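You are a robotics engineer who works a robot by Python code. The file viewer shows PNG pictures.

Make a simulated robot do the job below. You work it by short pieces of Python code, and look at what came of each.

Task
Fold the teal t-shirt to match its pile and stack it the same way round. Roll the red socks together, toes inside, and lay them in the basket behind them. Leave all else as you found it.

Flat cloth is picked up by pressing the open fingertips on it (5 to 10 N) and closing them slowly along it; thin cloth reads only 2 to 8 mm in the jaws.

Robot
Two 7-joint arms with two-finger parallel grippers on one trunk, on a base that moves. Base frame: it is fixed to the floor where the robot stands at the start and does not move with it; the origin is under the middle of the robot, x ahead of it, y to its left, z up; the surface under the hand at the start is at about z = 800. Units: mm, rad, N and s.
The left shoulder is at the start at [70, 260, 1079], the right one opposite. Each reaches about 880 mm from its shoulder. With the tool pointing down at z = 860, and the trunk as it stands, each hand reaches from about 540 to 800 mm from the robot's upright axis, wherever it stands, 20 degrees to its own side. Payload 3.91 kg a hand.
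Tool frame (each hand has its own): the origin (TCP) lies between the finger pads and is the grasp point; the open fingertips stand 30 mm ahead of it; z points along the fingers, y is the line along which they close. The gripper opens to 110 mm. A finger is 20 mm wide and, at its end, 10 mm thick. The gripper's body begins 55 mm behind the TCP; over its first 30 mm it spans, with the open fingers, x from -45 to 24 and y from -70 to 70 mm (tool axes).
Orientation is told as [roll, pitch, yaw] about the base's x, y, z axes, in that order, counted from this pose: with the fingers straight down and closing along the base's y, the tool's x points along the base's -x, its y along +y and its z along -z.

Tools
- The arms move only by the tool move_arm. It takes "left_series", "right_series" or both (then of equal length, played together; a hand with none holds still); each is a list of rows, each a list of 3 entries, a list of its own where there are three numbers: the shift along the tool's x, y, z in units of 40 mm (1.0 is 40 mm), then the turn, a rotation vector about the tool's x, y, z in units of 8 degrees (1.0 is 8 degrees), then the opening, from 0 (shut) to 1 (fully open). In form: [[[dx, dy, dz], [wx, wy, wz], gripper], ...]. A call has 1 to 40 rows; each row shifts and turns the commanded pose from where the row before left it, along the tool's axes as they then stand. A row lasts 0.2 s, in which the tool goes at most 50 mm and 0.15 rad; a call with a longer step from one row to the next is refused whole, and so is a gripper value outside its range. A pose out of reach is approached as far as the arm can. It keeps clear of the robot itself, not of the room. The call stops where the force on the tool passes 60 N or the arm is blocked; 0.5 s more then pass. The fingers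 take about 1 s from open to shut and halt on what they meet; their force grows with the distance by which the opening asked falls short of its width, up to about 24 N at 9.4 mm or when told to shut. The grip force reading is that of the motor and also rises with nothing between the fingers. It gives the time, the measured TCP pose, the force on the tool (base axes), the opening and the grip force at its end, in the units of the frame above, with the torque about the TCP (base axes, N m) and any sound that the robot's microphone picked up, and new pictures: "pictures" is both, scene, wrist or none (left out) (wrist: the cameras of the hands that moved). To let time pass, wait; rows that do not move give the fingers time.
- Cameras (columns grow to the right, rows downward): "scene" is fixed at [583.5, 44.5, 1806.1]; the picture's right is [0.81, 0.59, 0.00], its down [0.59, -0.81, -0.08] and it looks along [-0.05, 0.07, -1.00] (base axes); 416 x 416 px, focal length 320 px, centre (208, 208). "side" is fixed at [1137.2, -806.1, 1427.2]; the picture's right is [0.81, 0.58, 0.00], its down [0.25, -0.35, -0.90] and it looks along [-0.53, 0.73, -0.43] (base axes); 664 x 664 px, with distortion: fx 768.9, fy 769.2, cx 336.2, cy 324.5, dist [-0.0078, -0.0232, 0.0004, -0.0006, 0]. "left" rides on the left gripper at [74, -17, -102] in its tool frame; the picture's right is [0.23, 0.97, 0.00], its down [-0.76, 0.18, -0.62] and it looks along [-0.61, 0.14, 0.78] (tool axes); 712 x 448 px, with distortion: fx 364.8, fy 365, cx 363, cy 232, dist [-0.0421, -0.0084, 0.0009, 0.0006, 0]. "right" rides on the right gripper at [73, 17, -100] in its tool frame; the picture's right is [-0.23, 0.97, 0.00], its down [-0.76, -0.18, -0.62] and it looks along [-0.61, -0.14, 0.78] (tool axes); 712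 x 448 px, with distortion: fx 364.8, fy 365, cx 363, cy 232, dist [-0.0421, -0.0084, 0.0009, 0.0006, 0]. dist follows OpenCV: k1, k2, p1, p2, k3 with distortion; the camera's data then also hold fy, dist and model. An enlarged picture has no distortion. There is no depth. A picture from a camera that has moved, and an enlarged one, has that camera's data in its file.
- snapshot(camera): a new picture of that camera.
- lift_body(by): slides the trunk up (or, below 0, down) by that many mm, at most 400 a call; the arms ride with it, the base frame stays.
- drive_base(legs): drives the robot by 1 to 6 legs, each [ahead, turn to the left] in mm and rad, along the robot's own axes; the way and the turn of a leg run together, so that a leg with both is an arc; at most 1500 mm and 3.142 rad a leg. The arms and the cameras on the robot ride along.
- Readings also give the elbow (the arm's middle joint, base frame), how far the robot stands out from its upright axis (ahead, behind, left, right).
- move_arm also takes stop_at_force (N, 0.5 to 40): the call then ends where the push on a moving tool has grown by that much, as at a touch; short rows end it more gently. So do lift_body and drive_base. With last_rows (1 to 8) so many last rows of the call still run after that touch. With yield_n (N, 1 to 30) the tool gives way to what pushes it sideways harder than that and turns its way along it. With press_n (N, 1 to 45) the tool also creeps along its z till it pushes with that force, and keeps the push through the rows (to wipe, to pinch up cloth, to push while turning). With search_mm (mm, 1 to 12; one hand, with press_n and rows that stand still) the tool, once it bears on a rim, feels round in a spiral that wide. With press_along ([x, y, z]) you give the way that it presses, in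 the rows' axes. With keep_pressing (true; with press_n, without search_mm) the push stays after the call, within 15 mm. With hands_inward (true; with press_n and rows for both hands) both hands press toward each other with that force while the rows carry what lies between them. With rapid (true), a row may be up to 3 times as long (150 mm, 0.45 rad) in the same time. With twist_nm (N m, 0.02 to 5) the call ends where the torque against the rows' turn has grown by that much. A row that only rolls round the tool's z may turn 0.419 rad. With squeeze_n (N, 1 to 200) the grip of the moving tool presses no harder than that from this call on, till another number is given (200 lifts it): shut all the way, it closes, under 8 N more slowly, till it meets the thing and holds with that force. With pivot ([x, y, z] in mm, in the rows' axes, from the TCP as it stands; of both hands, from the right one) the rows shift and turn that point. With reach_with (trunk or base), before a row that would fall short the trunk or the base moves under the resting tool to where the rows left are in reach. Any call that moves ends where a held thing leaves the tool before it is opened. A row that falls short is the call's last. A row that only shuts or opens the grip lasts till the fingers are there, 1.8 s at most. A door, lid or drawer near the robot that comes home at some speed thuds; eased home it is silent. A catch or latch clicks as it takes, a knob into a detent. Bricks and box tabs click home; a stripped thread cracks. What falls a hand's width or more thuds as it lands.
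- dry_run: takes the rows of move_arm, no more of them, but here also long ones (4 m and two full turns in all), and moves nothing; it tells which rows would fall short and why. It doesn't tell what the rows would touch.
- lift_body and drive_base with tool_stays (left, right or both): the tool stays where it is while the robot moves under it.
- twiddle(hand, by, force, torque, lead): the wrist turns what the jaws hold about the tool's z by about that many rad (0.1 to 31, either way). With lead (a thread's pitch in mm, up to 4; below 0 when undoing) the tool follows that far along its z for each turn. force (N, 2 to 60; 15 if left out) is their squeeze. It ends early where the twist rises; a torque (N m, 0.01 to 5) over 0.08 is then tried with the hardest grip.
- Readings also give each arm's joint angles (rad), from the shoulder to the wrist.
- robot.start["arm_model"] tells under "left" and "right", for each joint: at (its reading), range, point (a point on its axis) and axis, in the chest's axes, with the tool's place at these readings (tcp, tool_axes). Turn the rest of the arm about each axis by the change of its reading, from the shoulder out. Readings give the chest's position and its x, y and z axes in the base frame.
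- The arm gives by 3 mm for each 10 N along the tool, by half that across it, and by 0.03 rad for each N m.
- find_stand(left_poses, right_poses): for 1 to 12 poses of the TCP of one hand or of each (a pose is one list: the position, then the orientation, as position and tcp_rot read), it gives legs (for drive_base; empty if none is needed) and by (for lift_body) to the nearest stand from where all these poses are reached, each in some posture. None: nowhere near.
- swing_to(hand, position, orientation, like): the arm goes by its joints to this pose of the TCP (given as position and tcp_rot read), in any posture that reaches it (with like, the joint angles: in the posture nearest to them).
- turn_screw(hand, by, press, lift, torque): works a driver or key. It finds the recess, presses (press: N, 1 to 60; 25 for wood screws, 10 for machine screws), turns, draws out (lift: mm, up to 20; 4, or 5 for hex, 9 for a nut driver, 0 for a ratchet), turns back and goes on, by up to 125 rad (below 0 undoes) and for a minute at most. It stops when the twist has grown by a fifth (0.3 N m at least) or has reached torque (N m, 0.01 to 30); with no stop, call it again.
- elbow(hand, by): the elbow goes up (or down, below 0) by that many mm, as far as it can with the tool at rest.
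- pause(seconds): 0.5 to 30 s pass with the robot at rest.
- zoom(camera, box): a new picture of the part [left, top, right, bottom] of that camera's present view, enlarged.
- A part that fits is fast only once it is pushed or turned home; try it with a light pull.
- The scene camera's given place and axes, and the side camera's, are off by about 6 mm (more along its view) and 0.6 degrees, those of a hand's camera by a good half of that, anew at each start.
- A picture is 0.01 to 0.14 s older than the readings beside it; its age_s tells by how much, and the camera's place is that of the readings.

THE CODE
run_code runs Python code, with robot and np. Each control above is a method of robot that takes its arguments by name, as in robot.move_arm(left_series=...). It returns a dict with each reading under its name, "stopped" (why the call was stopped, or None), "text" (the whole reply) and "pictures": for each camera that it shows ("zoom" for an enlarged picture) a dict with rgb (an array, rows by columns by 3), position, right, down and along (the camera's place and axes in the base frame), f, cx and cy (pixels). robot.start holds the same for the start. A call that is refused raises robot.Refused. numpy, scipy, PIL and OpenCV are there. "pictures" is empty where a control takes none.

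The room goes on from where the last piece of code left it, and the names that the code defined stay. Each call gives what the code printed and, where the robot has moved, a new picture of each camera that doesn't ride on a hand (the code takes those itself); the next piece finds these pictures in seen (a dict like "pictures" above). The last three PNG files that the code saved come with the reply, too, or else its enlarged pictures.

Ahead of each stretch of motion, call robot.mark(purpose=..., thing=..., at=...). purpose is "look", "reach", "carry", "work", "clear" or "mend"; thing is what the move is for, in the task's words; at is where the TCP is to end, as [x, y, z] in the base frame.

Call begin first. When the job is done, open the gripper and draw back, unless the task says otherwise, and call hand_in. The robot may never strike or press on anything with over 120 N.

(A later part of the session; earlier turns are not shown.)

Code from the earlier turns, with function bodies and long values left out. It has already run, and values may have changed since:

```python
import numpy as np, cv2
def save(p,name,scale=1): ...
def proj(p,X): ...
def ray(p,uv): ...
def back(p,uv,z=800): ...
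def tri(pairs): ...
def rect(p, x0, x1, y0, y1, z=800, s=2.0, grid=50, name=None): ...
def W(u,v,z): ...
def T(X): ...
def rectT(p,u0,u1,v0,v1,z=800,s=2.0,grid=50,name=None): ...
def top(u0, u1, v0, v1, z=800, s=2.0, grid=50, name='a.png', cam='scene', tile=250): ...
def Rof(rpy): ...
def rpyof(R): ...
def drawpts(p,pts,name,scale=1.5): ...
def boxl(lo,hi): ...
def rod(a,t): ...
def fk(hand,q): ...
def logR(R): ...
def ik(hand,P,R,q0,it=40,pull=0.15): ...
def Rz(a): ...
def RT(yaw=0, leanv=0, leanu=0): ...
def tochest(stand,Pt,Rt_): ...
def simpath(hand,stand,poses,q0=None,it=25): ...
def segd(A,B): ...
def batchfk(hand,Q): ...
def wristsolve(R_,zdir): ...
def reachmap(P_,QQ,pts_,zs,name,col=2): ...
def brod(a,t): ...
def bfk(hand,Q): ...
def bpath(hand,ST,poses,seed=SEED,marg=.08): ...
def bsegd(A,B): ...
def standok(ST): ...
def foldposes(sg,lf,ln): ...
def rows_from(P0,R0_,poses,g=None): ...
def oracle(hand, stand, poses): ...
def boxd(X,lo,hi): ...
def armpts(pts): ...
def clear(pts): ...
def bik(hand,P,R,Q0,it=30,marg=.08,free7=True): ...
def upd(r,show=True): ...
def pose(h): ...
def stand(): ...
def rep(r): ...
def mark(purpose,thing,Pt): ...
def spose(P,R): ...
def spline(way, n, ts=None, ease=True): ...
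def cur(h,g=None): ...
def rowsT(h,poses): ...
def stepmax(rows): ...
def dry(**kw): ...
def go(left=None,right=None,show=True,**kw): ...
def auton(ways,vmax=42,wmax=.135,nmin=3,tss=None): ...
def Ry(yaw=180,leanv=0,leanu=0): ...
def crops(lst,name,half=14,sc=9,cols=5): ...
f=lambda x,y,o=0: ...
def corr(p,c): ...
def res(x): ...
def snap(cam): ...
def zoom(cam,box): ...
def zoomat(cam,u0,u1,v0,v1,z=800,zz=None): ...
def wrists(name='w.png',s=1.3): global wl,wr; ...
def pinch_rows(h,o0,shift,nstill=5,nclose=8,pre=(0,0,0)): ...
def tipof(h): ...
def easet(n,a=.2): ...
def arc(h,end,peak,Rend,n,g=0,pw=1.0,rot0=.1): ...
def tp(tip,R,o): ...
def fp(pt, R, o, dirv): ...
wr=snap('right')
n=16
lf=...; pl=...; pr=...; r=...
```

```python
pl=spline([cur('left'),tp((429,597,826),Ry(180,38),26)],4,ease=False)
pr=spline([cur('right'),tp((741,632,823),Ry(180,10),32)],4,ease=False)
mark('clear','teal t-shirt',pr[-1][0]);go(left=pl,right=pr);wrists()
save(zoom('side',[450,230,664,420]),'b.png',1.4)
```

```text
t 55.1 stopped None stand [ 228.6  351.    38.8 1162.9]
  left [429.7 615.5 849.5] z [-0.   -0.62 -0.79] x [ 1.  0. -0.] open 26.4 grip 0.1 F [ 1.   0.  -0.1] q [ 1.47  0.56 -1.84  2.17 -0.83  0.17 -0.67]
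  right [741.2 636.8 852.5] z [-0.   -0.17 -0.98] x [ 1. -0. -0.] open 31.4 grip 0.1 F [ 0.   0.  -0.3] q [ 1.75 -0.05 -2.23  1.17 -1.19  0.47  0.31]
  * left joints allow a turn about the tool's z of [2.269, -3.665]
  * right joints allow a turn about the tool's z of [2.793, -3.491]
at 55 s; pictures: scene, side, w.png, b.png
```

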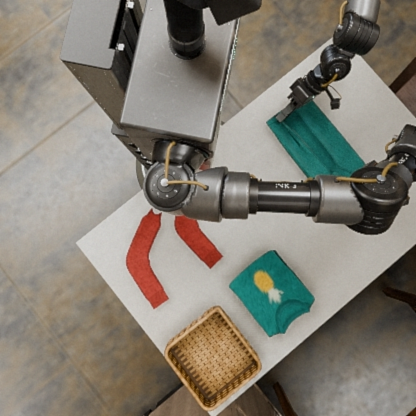

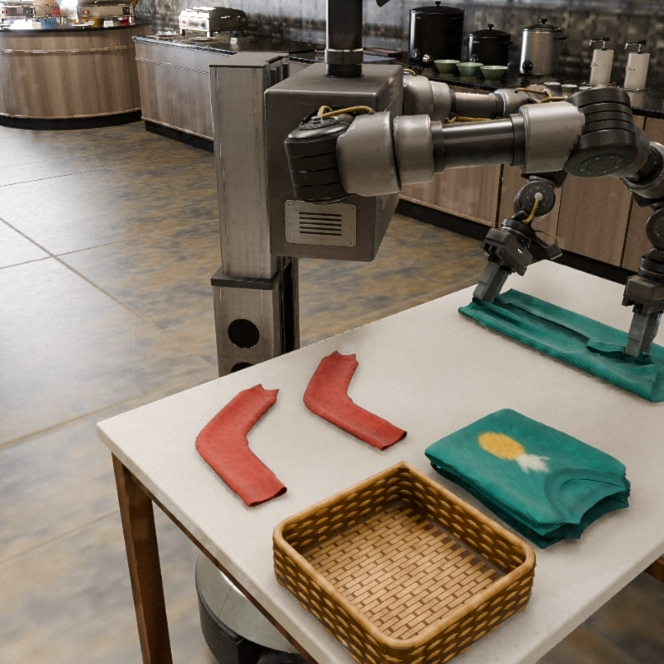

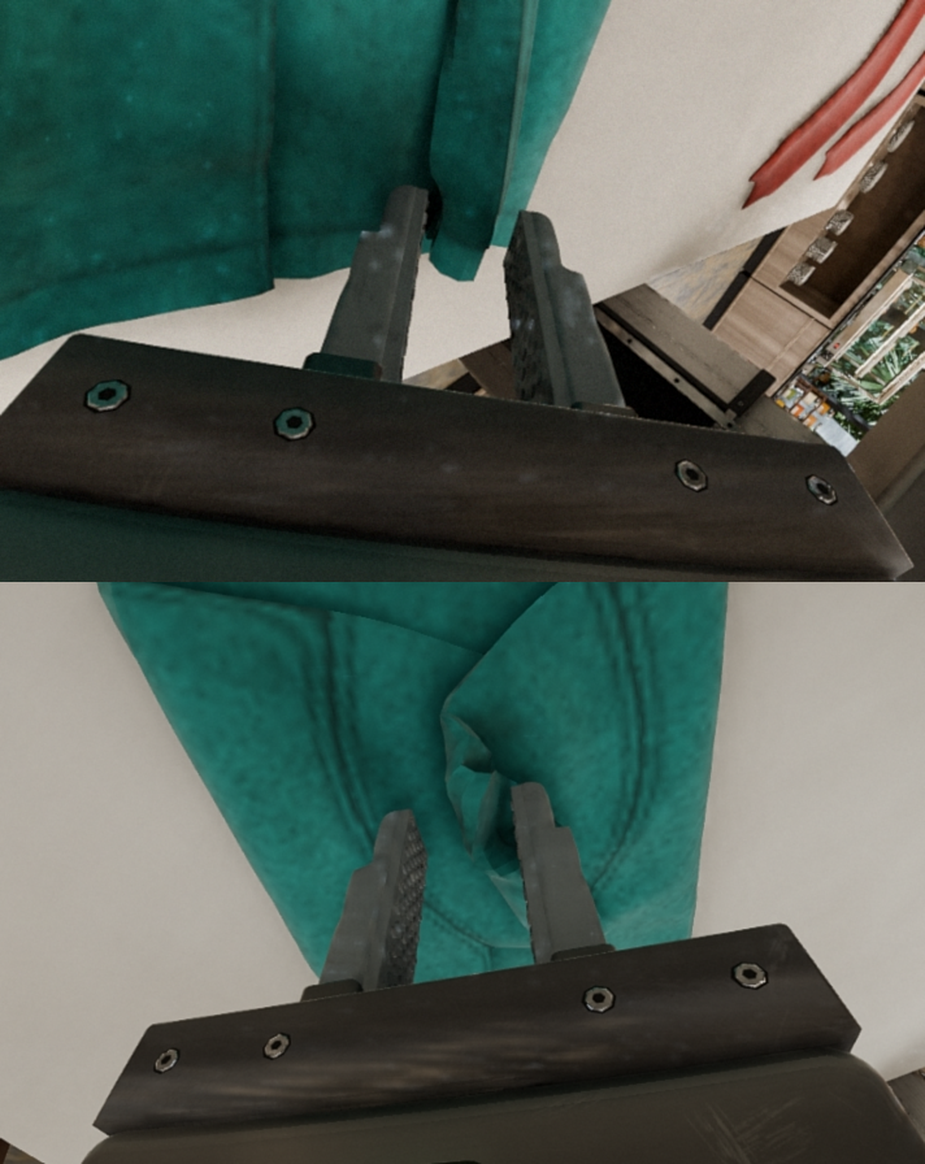

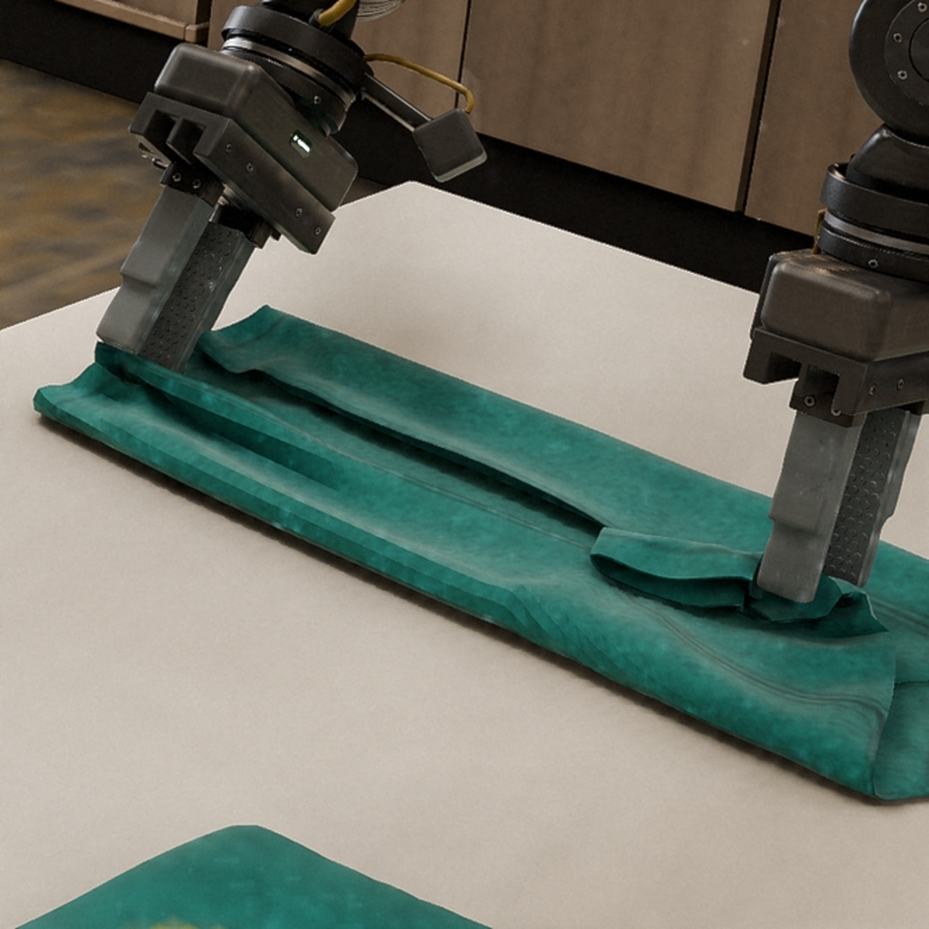

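```python
pz=zoom('side',[450,230,664,420]);
print('near hook corner',[np.round(T(x),1) if np.ndim(x) and len(x)==3 else np.round(x,1) for x in tri([(pz,np.array([97,346])/1.4),(wl,f(474,281))])])
for nm,uv in(('sleeve low',(592,556)),('hook',(750,600)),('hook2',(790,620)),('upper',(885,632))):
    print(nm,[np.round(T(back(pz,np.array(uv)/1.4,z))) for z in(812,818,824)])
rectT(wr,680,820,540,700,z=817,s=5,grid=10,name='a.png')
save(zoom('side',[580,325,664,385]),'b.png',1.4)
```

```text
near hook corner [array([410.4, 591.4, 827.9]), array([1.3, 1.3])]
sleeve low [array([661., 607., 812.]), array([667., 596., 818.]), array([674., 586., 824.])]
hook [array([724., 622., 812.]), array([729., 611., 818.]), array([735., 600., 824.])]
hook2 [array([743., 619., 812.]), array([748., 608., 818.]), array([754., 596., 824.])]
upper [array([772., 638., 812.]), array([777., 627., 818.]), array([782., 615., 824.])]
at 55 s; pictures: a.png, b.png
```

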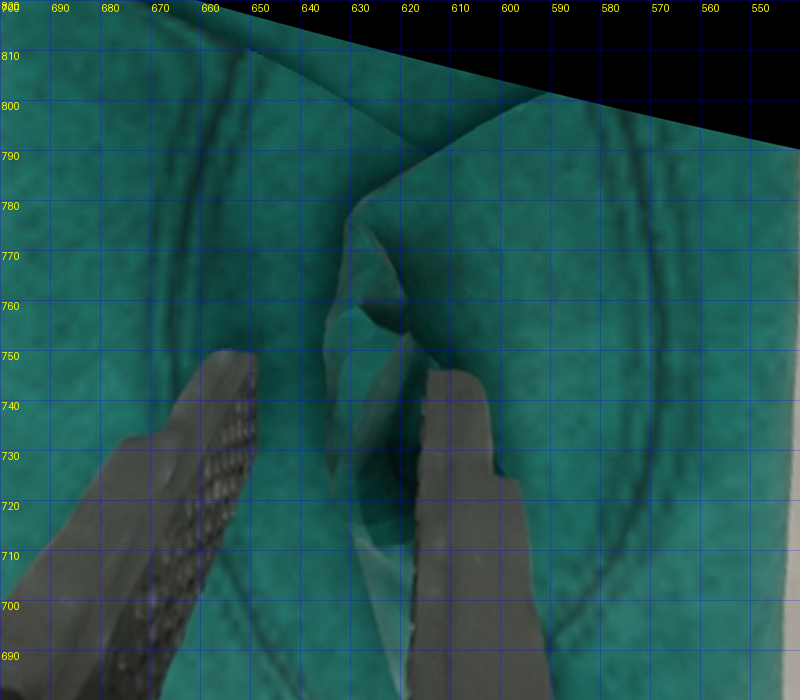

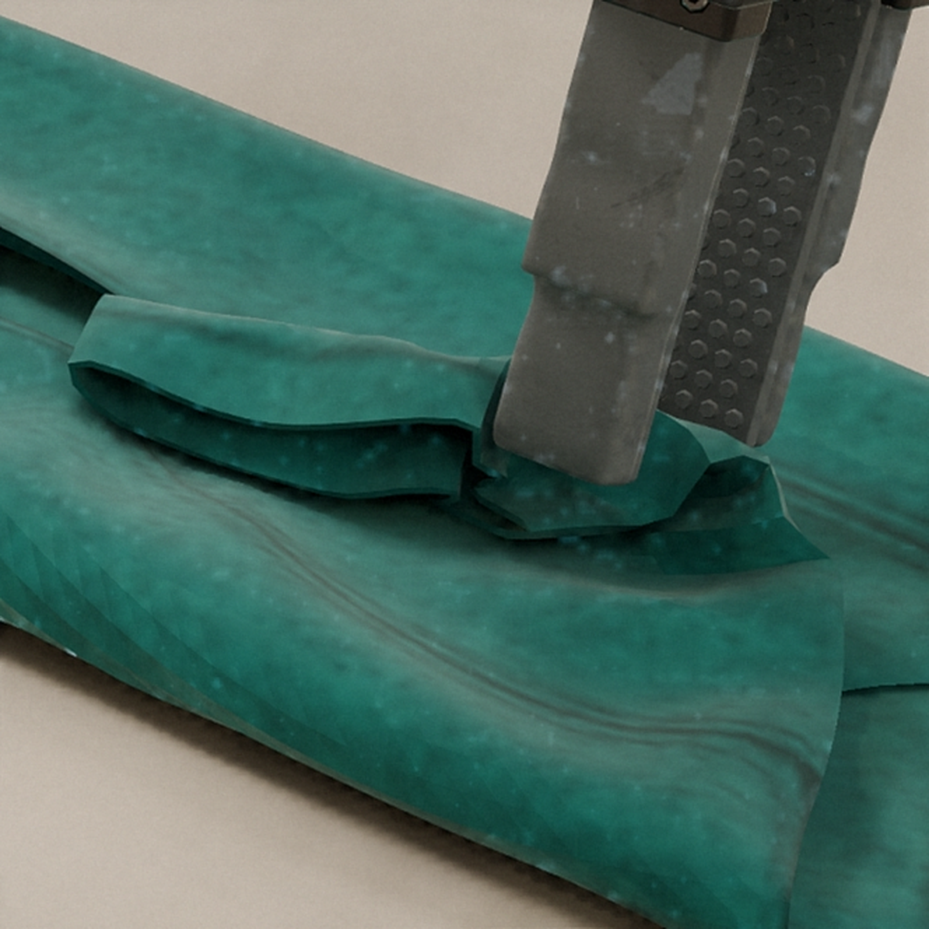

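```python
dv=(0,-1,0)
L=[cur('left'),fp((429,582,822),Ry(180,6),44,dv),fp((429,598,817),Ry(180,0),50,dv),fp((429,630,816),Ry(180,0),50,dv),fp((429,650,845),Ry(180,0),50,dv)]
Rr=[cur('right'),fp((735,603,821),Ry(180,0),46,dv),fp((731,622,817),Ry(180,-4),50,dv),fp((731,680,816),Ry(180,-6),50,dv),fp((731,692,845),Ry(180,-6),50,dv)]
ts=[0,1.3,1.8,2.9,3.5]
pl=spline(L,16,ts);pr=spline(Rr,16,ts)
print(stepmax(rowsT('left',pl)),stepmax(rowsT('right',pr)))
r=dry(left=pl,right=pr)
if 'every row' in r['text'] and stepmax(rowsT('left',pl))[1]<.15:
    mark('work','teal t-shirt',pr[-1][0]);go(left=pl,right=pr);wrists()
    save(zoom('side',[450,230,664,420]),'b.png',1.4);top(350,900,400,800,z=805,s=2,name='a.png')
```

```text
(np.float64(14.2), np.float64(0.114)) (np.float64(15.6), np.float64(0.037))
dry: every row is in reach
t 58.9 stopped None stand [ 228.5  351.1   38.8 1163.9]
  left [428.6 674.9 875.4] z [ 0.   -0.01 -1.  ] x [ 1. -0.  0.] open 49.2 grip 0.0 F [-0.1 -0.2 -0.1] q [ 1.79  0.26 -1.96  2.33 -1.18 -0.08 -0.23]
  right [731.1 714.1 876.9] z [ 0.   0.1 -1. ] x [ 1. -0.  0.] open 49.5 grip 0.0 F [ 0.1  0.2 -0.4] q [ 1.74 -0.04 -2.09  1.14 -1.05  0.34  0.35]
  * left joints allow a turn about the tool's z of [2.618, -3.142]
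  * right joints allow a turn about the tool's z of [2.793, -3.665]
at 59 s; pictures: scene, side, w.png, b.png, a.png
```

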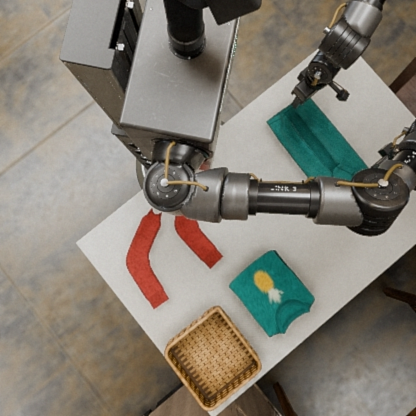

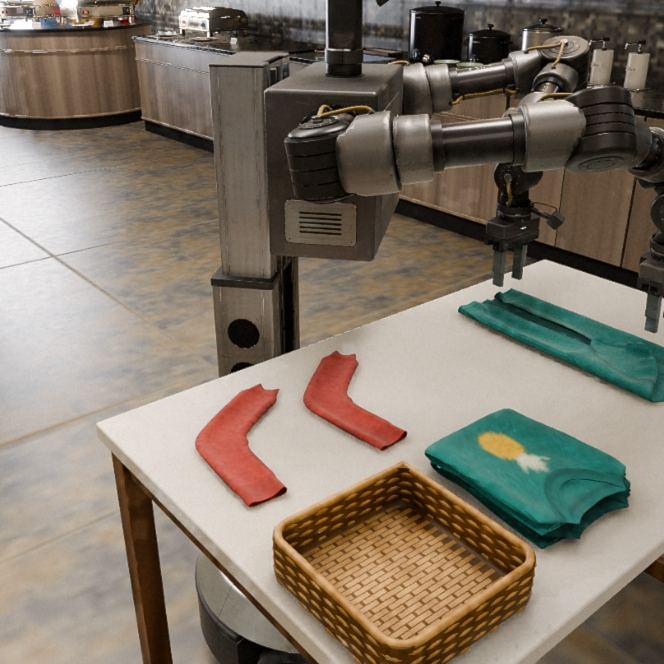

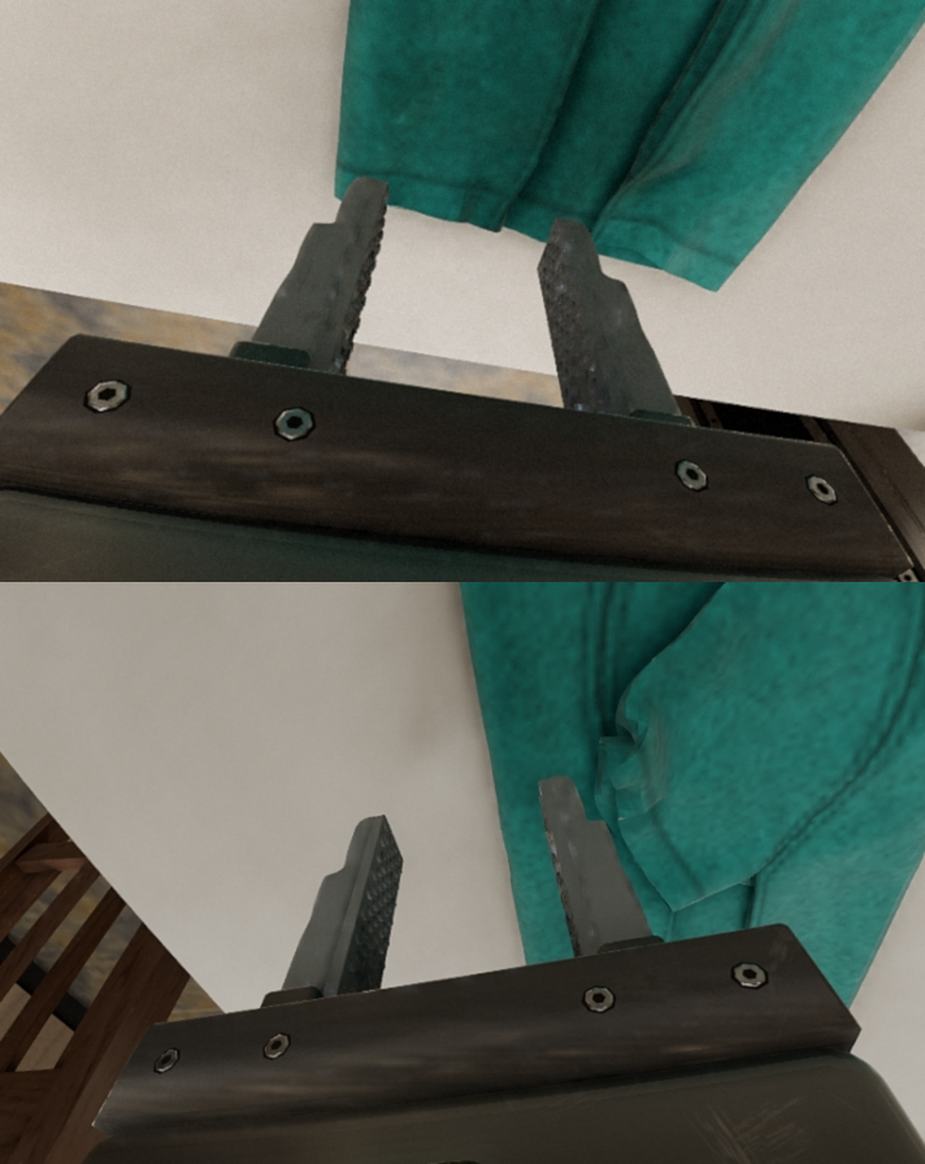

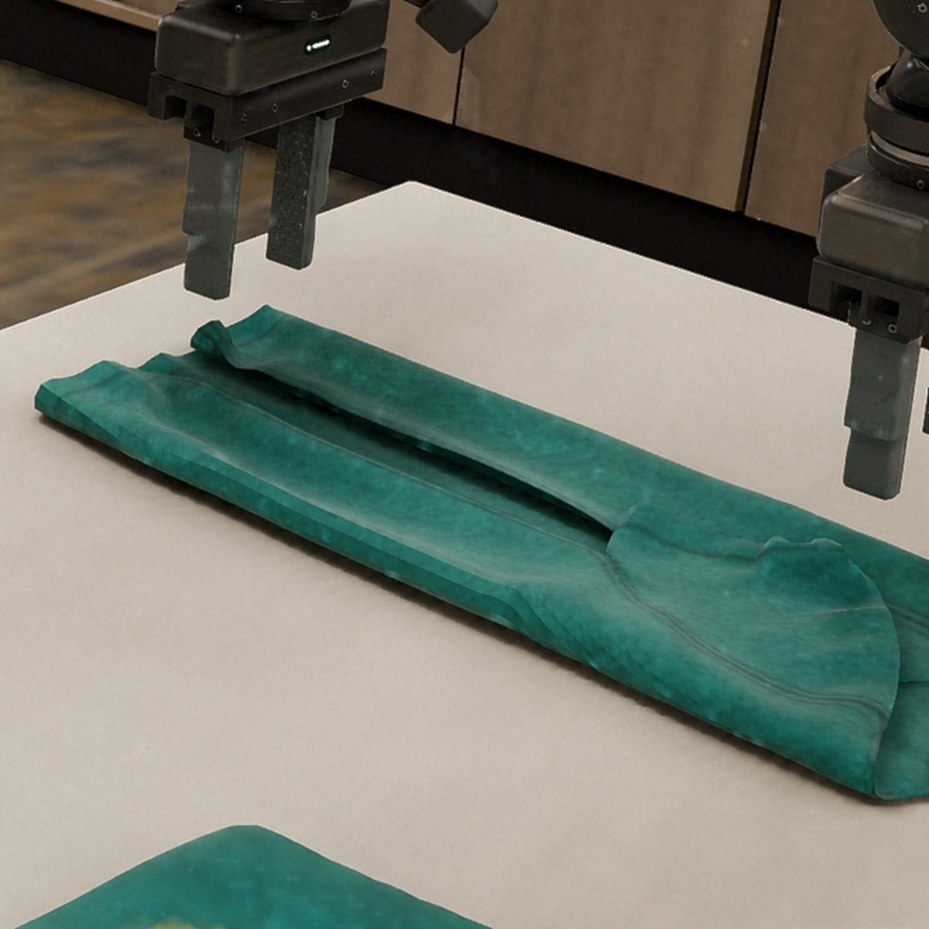

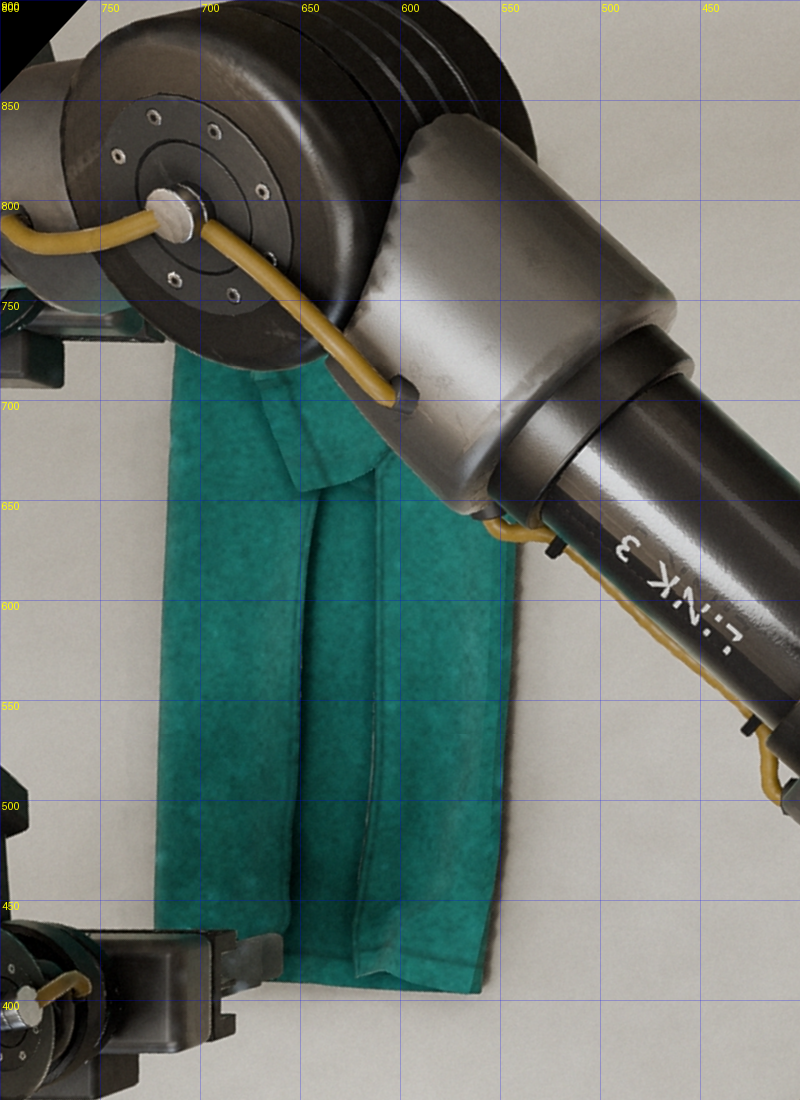

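```python
def halfposes(out0=10,out1=14,lu=0):
    Ls=[tp((428,694,806),RT(270,out0),0)[:2],tp((520,691,930),RT(270,out1,lu*.3),0)[:2],tp((680,686,940),RT(270,out1,lu*.7),0)[:2],tp((785,681,825),RT(270,out1,lu),0)[:2],tp((850,678,830),RT(270,out1,min(lu,0)-8),0)[:2]]
    Rs=[tp((424,588,806),RT(90,-out0),0)[:2],tp((516,583,930),RT(90,-out1,lu*.3),0)[:2],tp((676,576,940),RT(90,-out1,lu*.7),0)[:2],tp((781,571,825),RT(90,-out1,lu),0)[:2],tp((846,568,830),RT(90,-out1,min(lu,0)-8),0)[:2]]
    return Ls,Rs
g=np.array(np.meshgrid([150,190,228,255],[351,400,450,500,550,590],np.arange(0,46,4),[1164,1230,1300,1360],indexing='ij')).reshape(4,-1).T.astype(float)
for lu in (0,15):
    Ls,Rs=halfposes(lu=lu)
    A=bpath('left',g,Ls,marg=.05);B=bpath('right',g,Rs,marg=.05);E=np.array([x[1] for x in A+B]).T;D=np.min([bsegd(x[2][:,:7],y[2][:,:7]) if 0 else np.linalg.norm(armpts(x[2])[:,:16,None]-armpts(y[2])[:,None,:16],axis=3).min((1,2)) for x,y in zip(A,B)],0)
    for v in (351,400,450,500,550,590):
        s=np.where(g[:,1]==v)[0];s=s[np.argsort(np.maximum(E[s].max(1),2)+g[s,3]*1e-3)][:3]
        for i in s: print(lu,g[i],np.round(E[i]),round(D[i]))
```

```text
0 [ 228.  351.   28. 1164.] [0. 0. 0. 0. 1. 0. 0. 0. 0. 0.] 163
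0 [ 190.  351.   20. 1164.] [0. 0. 0. 0. 1. 2. 0. 0. 0. 0.] 164
0 [ 255.  351.   32. 1164.] [ 0.  0.  0.  0.  0. 10.  0.  0.  0.  0.] 165
0 [ 150.  400.   12. 1164.] [0. 0. 0. 0. 0. 0. 0. 0. 0. 0.] 163
0 [ 190.  400.   20. 1164.] [0. 0. 0. 0. 0. 0. 0. 0. 0. 0.] 163
0 [ 228.  400.   28. 1164.] [0. 0. 0. 0. 0. 0. 0. 0. 0. 0.] 163
0 [ 150.  450.   12. 1164.] [0. 0. 0. 0. 0. 0. 0. 0. 0. 0.] 163
0 [ 190.  450.   20. 1164.] [0. 0. 0. 0. 0. 0. 0. 0. 0. 0.] 163
0 [ 228.  450.   28. 1164.] [0. 0. 0. 0. 1. 0. 0. 0. 0. 0.] 163
0 [ 150.  500.   12. 1164.] [0. 0. 0. 0. 0. 0. 0. 0. 0. 0.] 163
0 [ 190.  500.   20. 1164.] [0. 0. 0. 0. 0. 0. 0. 0. 0. 0.] 163
0 [ 150.  500.    8. 1230.] [0. 0. 0. 0. 0. 0. 0. 0. 0. 0.] 163
0 [ 150.  550.   12. 1164.] [0. 0. 0. 0. 0. 0. 0. 0. 0. 0.] 163
0 [ 150.  550.    8. 1164.] [1. 0. 0. 0. 0. 0. 0. 0. 0. 0.] 163
0 [ 150.  550.    0. 1230.] [0. 0. 0. 0. 0. 0. 0. 0. 0. 0.] 163
0 [ 150.  590.    8. 1164.] [0. 0. 0. 0. 0. 0. 0. 0. 0. 0.] 163
0 [ 150.  590.    0. 1230.] [0. 0. 0. 0. 0. 0. 0. 0. 0. 0.] 163
0 [ 150.  590.    8. 1230.] [0. 0. 0. 0. 0. 0. 0. 0. 0. 0.] 163
15 [ 255.  351.   24. 1164.] [18.  0.  0. 26.  0. 42.  0.  0.  0.  0.] 176
15 [ 255.  351.   20. 1300.] [ 0.  0.  0. 44.  0. 38.  0.  0.  0.  0.] 167
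15 [ 255.  351.   24. 1230.] [ 0.  0.  0. 45.  0. 36.  0.  0.  0.  0.] 171
15 [ 228.  400.   16. 1230.] [ 0.  0.  0.  5.  0. 21.  0.  0.  0.  0.] 168
15 [ 228.  400.   12. 1300.] [ 0.  0.  0.  4.  0. 21.  0.  0.  0.  0.] 163
15 [ 190.  400.    8. 1230.] [ 0.  0.  0.  5.  0. 24.  0.  0. 20.  0.] 170
15 [ 255.  450.   12. 1360.] [0. 0. 0. 0. 0. 0. 0. 0. 0. 0.] 163
15 [ 228.  450.   12. 1300.] [0. 0. 0. 0. 0. 5. 0. 0. 0. 0.] 163
15 [ 190.  450.    8. 1230.] [6. 0. 0. 0. 0. 2. 0. 0. 0. 0.] 164
15 [ 228.  500.   12. 1300.] [0. 0. 0. 0. 0. 0. 0. 0. 0. 0.] 163
15 [ 228.  500.    4. 1300.] [0. 0. 0. 0. 0. 0. 0. 0. 0. 0.] 163
15 [ 228.  500.    8. 1300.] [0. 0. 0. 0. 0. 0. 0. 0. 0. 0.] 163
15 [ 190.  550.    8. 1230.] [0. 0. 0. 0. 0. 0. 0. 0. 0. 0.] 156
15 [ 190.  550.    4. 1300.] [0. 0. 0. 0. 0. 0. 0. 0. 0. 0.] 163
15 [ 228.  550.   12. 1300.] [0. 0. 0. 2. 0. 0. 0. 0. 0. 0.] 151
15 [ 190.  590.    4. 1230.] [0. 0. 0. 0. 0. 0. 0. 0. 0. 0.] 146
15 [ 190.  590.    0. 1300.] [0. 0. 0. 0. 0. 0. 0. 0. 0. 0.] 160
15 [ 228.  590.    8. 1300.] [0. 0. 0. 0. 0. 0. 0. 0. 0. 0.] 139
at 59 s; pictures: none, as the robot has not moved
```

```python
def shiftstand(poses,new):
    u,v,hd,zc=stand();Rb=Rz(np.radians(hd));out=[]
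    for P,R,*g in poses:
        Pc,Rc=tochest(new,P,R);out.append((Rb@Pc+[u,v,zc],Rb@Rc,g[0] if g else 0))
    return out
def dry_at(new,**kw): return dry(**{h:shiftstand(p,new) for h,p in kw.items()})
def halfplan(o0,o1,lu):
    Ls=[tp((440,697,850),RT(270,o0),38),tp((440,697,805),RT(270,o0),38),tp((457,697,805),RT(270,o0),0),tp((500,694,905),RT(270,o1,lu*.2),0),tp((620,688,945),RT(270,o1,lu*.5),0),tp((740,683,905),RT(270,o1,lu*.8),0),tp((783,680,830),RT(270,o1,lu),0),tp((795,680,830),RT(270,o1,-4),40),tp((850,677,830),RT(270,o1,-8),40)]
    Rs=[tp((434,586,850),RT(90,-o0),38),tp((434,586,805),RT(90,-o0),38),tp((451,586,805),RT(90,-o0),0),tp((495,583,905),RT(90,-o1,lu*.2),0),tp((615,577,945),RT(90,-o1,lu*.5),0),tp((735,572,905),RT(90,-o1,lu*.8),0),tp((778,569,830),RT(90,-o1,lu),0),tp((790,569,830),RT(90,-o1,-4),40),tp((845,566,830),RT(90,-o1,-8),40)]
    return Ls,Rs
u0,v0,_,zc=stand()
for hd in (24,28,32):
  for o0 in (6,11):
    Ls,Rs=halfplan(o0,15,0)
    print(hd,o0,end=' ');dry_at((u0,v0,hd,zc),left=[tp((430,740,880),RT(225,o0),38)]+Ls,right=[tp((520,540,900),RT(135,-o0),38)]+Rs)
```

```text
24 6 dry: every row is in reach
24 11 dry: every row is in reach
28 6 dry: every row is in reach
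28 11 dry: every row is in reach
32 6 dry: left hand would fall short: row 10 (row 10: joint 3 at its end (1 is at the shoulder); short by 28.0 mm and 0.035 rad; the last pose is in reach with the trunk moved by -50.0 mm; with reach_with the robot looks for a place from which the rows are in reach)
32 11 dry: left hand would fall short: row 10 (row 10: joint 3 at its end (1 is at the shoulder); short by 28.0 mm and 0.035 rad; the last pose is in reach with the trunk moved by -50.0 mm; with reach_with the robot looks for a place from which the rows are in reach)
at 59 s; pictures: scene, side
```

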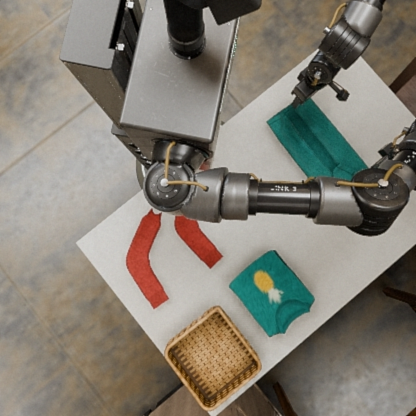

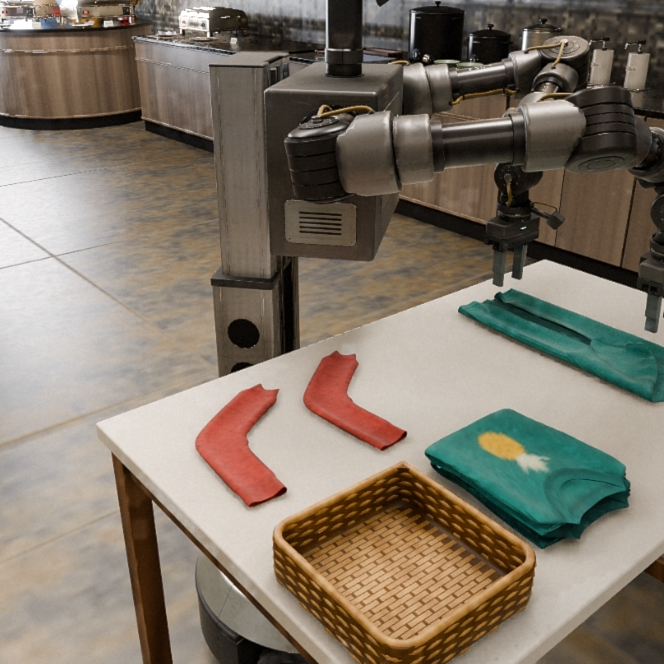

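```python
for hd in (18,21,24):
  for lu in (0,8,16):
    Ls,Rs=halfplan(8,14,lu)
    print(hd,lu,end=' ');dry_at((u0,v0,hd,zc),left=[tp((430,740,880),RT(225,8),38)]+Ls,right=[tp((520,540,900),RT(135,-8),38)]+Rs)
```

```text
18 0 dry: left hand would fall short: row 1, 2 (row 1: joint 3, 4 at its end (1 is at the shoulder); short by 73.0 mm and 0.436 rad; another posture of the arm reaches the last pose; with reach_with the robot looks for a place from which the rows are in reach)
right hand would fall short: row 2, 3 (row 2: joint 2, 5 at its end (1 is at the shoulder); short by 17.0 mm and 0.122 rad; another posture of the arm reaches the last pose; with reach_with the robot looks for a place from which the rows are in reach)
18 8 dry: left hand would fall short: row 1, 2 (row 1: joint 3, 4 at its end (1 is at the shoulder); short by 73.0 mm and 0.436 rad; another posture of the arm reaches the last pose; with reach_with the robot looks for a place from which the rows are in reach)
right hand would fall short: row 2, 3 (row 2: joint 2, 5 at its end (1 is at the shoulder); short by 17.0 mm and 0.122 rad; another posture of the arm reaches the last pose; with reach_with the robot looks for a place from which the rows are in reach)
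18 16 dry: left hand would fall short: row 1, 2, 8 (row 1: joint 3, 4 at its end (1 is at the shoulder); short by 73.0 mm and 0.436 rad; another posture of the arm reaches the last pose; with reach_with the robot looks for a place from which the rows are in reach)
right hand would fall short: row 2, 3 (row 2: joint 2, 5 at its end (1 is at the shoulder); short by 17.0 mm and 0.122 rad; another posture of the arm reaches the last pose; with reach_with the robot looks for a place from which the rows are in reach)
21 0 dry: every row is in reach
21 8 dry: every row is in reach
21 16 dry: left hand would fall short: row 8 (row 8: joint 3 at its end (1 is at the shoulder); short by 40.0 mm and 0.035 rad; another posture of the arm reaches the last pose; with reach_with the robot looks for a place from which the rows are in reach)
24 0 dry: every row is in reach
24 8 dry: every row is in reach
24 16 dry: left hand would fall short: row 8, 9 (row 8: joint 3 at its end (1 is at the shoulder); short by 59.0 mm and 0.052 rad; another posture of the arm reaches the last pose; with reach_with the robot looks for a place from which the rows are in reach)
at 59 s; pictures: scene, side
```

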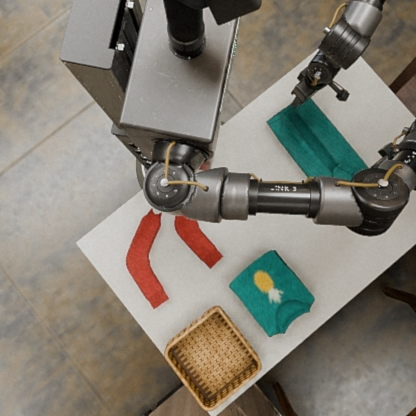

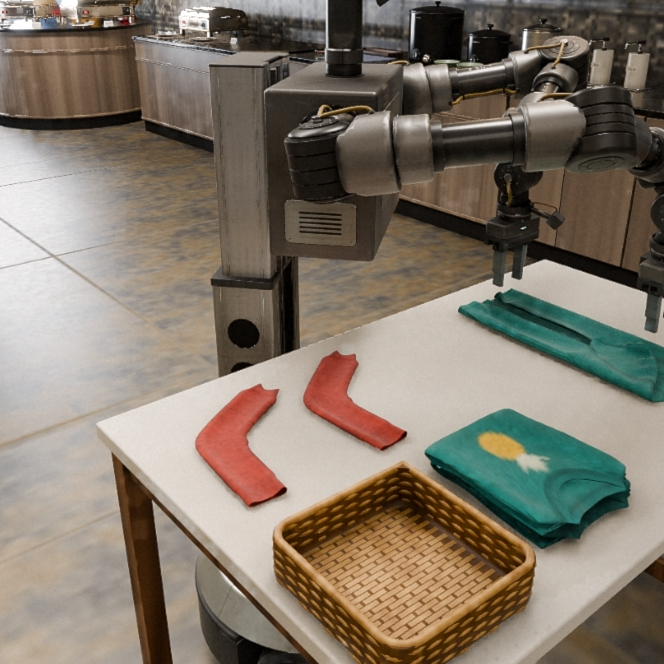

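```python
mark('reach','teal t-shirt',(440,697,850))
upd(robot.drive_base(legs=[[0,float(np.radians(24-stand()[2]))]]))
top(350,900,450,800,z=807,s=2,name='a.png')
L=[cur('left'),tp((460,700,860),RT(215,8),40),tp((440,697,835),RT(270,8),38)]
Rr=[cur('right'),tp((600,560,870),RT(125,-8),40),tp((434,586,835),RT(90,-8),38)]
pl,pr=auton([L,Rr],vmax=38)
Ls,Rs=halfplan(8,14,8)
print(len(pl));r=dry(left=pl+Ls[1:],right=pr+Rs[1:])
if 'every row' in r['text']:
    go(left=pl,right=pr);wrists();save(zoom('side',[400,170,620,390]),'b.png',1.4)
```

```text
t 60.5 stopped None stand [ 223.5  350.1   24.4 1164. ]
  left [504.5 612.8 875.2] z [ 0. -0. -1.] x [ 0.97 -0.26  0.  ] open 49.2 grip 0.1 F [-0.  -0.3  0.1] q [ 1.79  0.26 -1.96  2.33 -1.18 -0.08 -0.23]
  right [807.3 574.1 877.2] z [ 0.03  0.1  -1.  ] x [ 0.97 -0.26  0.  ] open 49.5 grip 0.0 F [ 0.2 -0.  -0.1] q [ 1.74 -0.04 -2.09  1.14 -1.05  0.34  0.35]
17
dry: every row is in reach
t 64.4 stopped None stand [ 223.5  350.1   24.4 1164.5]
  left [439.5 700.9 864.7] z [ 0.   -0.14 -0.99] x [-0.    0.99 -0.14] open 37.3 grip 0.0 F [ 0.1 -0.1  0. ] q [ 1.78  0.7  -2.07  2.46 -1.08 -0.13  1.25]
  right [433.3 582.6 864.7] z [ 0.    0.14 -0.99] x [-0.   -0.99 -0.14] open 39.6 grip 0.0 F [ 0.2 -0.  -0.3] q [ 1.64 -0.4  -1.76  1.93 -1.29 -0.14  2.74]
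  * left joints allow a turn about the tool's z of [4.189, -1.745]
  * right joints allow a turn about the tool's z of [0.175, -5.76]
at 64 s; pictures: scene, side, a.png, w.png, b.png
```

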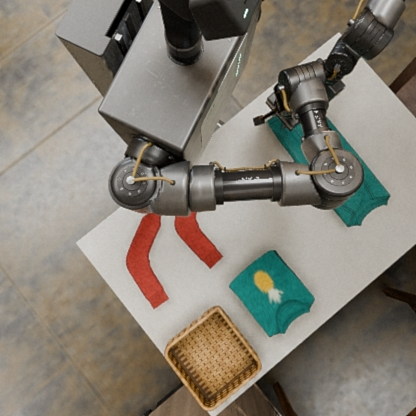

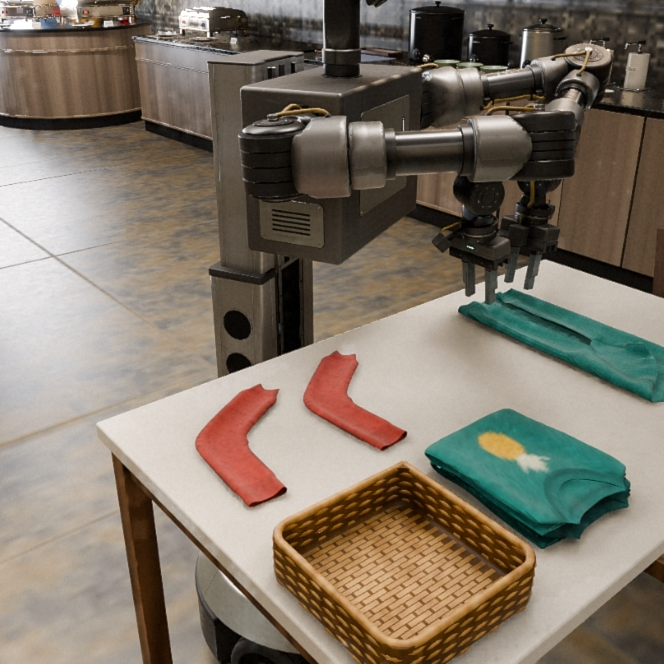

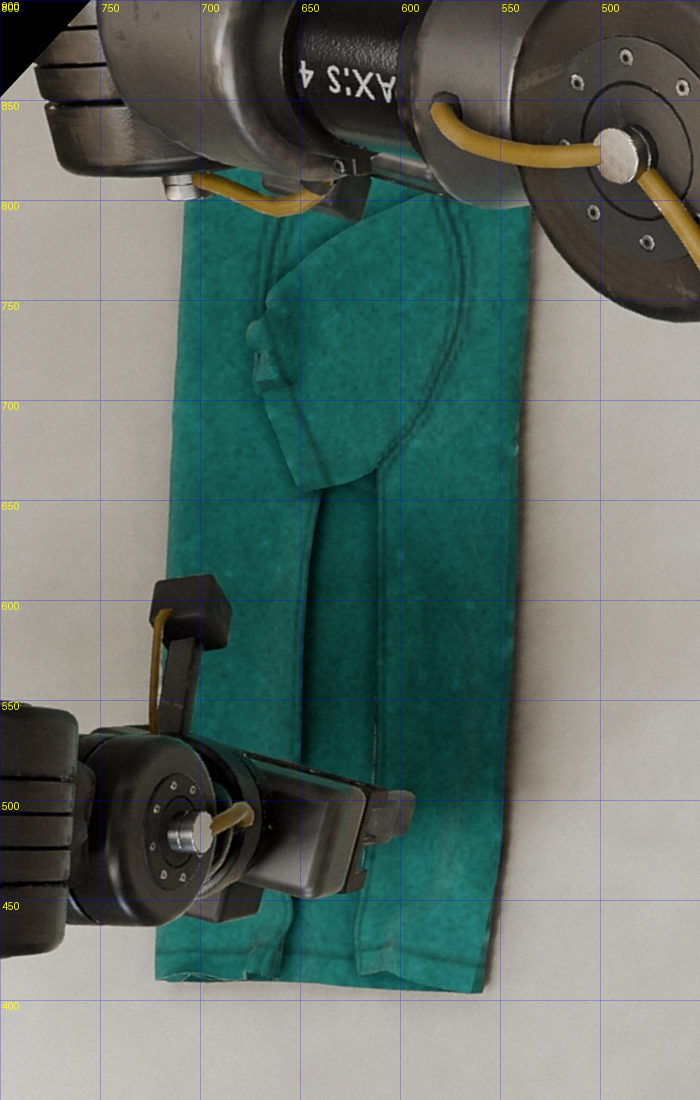

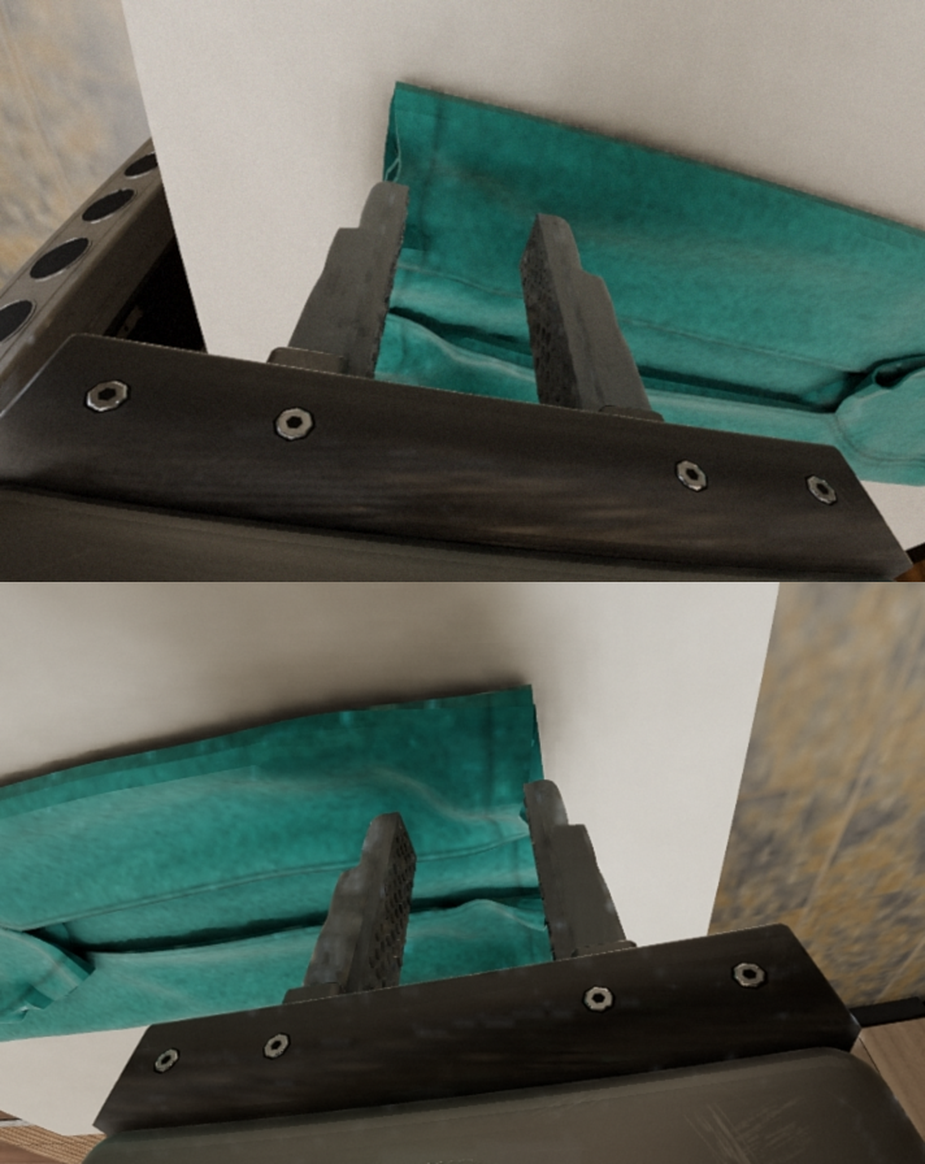

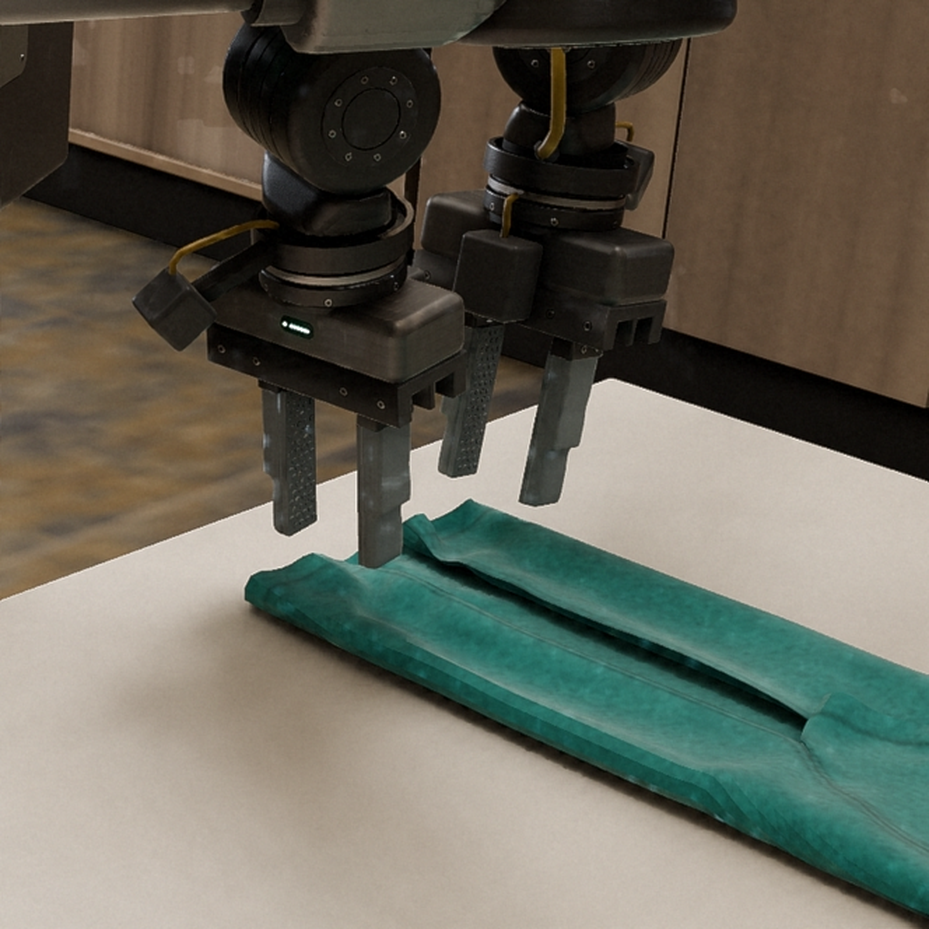

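```python
mark('work','teal t-shirt',(457,697,835))
pl=spline([cur('left'),tp((441,696,811),RT(270,7),42)],3);pr=spline([cur('right'),tp((436,586,811),RT(90,-7),42)],3)
go(left=pl,right=pr,show=False)
r=go(left=pinch_rows('left',42,(18,0,0),nstill=4,nclose=7),right=pinch_rows('right',42,(18,0,0),nstill=4,nclose=7),press_n=7)
wrists();save(zoom('side',[440,250,560,350]),'b.png',1.4)
```

```text
t 68.7 stopped None stand [ 223.5  350.1   24.4 1164.4]
  left [458.6 698.5 835.1] z [-0.   -0.12 -0.99] x [ 0.    0.99 -0.12] open 8.6 grip 4.5 F [-2.   0.2  6.6] q [ 1.7   0.65 -2.08  2.36 -1.08 -0.18  1.2 ]
  right [453.  583.5 835.1] z [-0.01  0.12 -0.99] x [ 0.   -0.99 -0.12] open 6.9 grip 19.8 F [-1.7 -0.5  6.3] q [ 1.59 -0.36 -1.84  1.86 -1.24 -0.16  2.63]
  * left joints allow a turn about the tool's z of [4.189, -1.745]
  * right joints allow a turn about the tool's z of [0.349, -5.585]
at 69 s; pictures: scene, side, w.png, b.png
```

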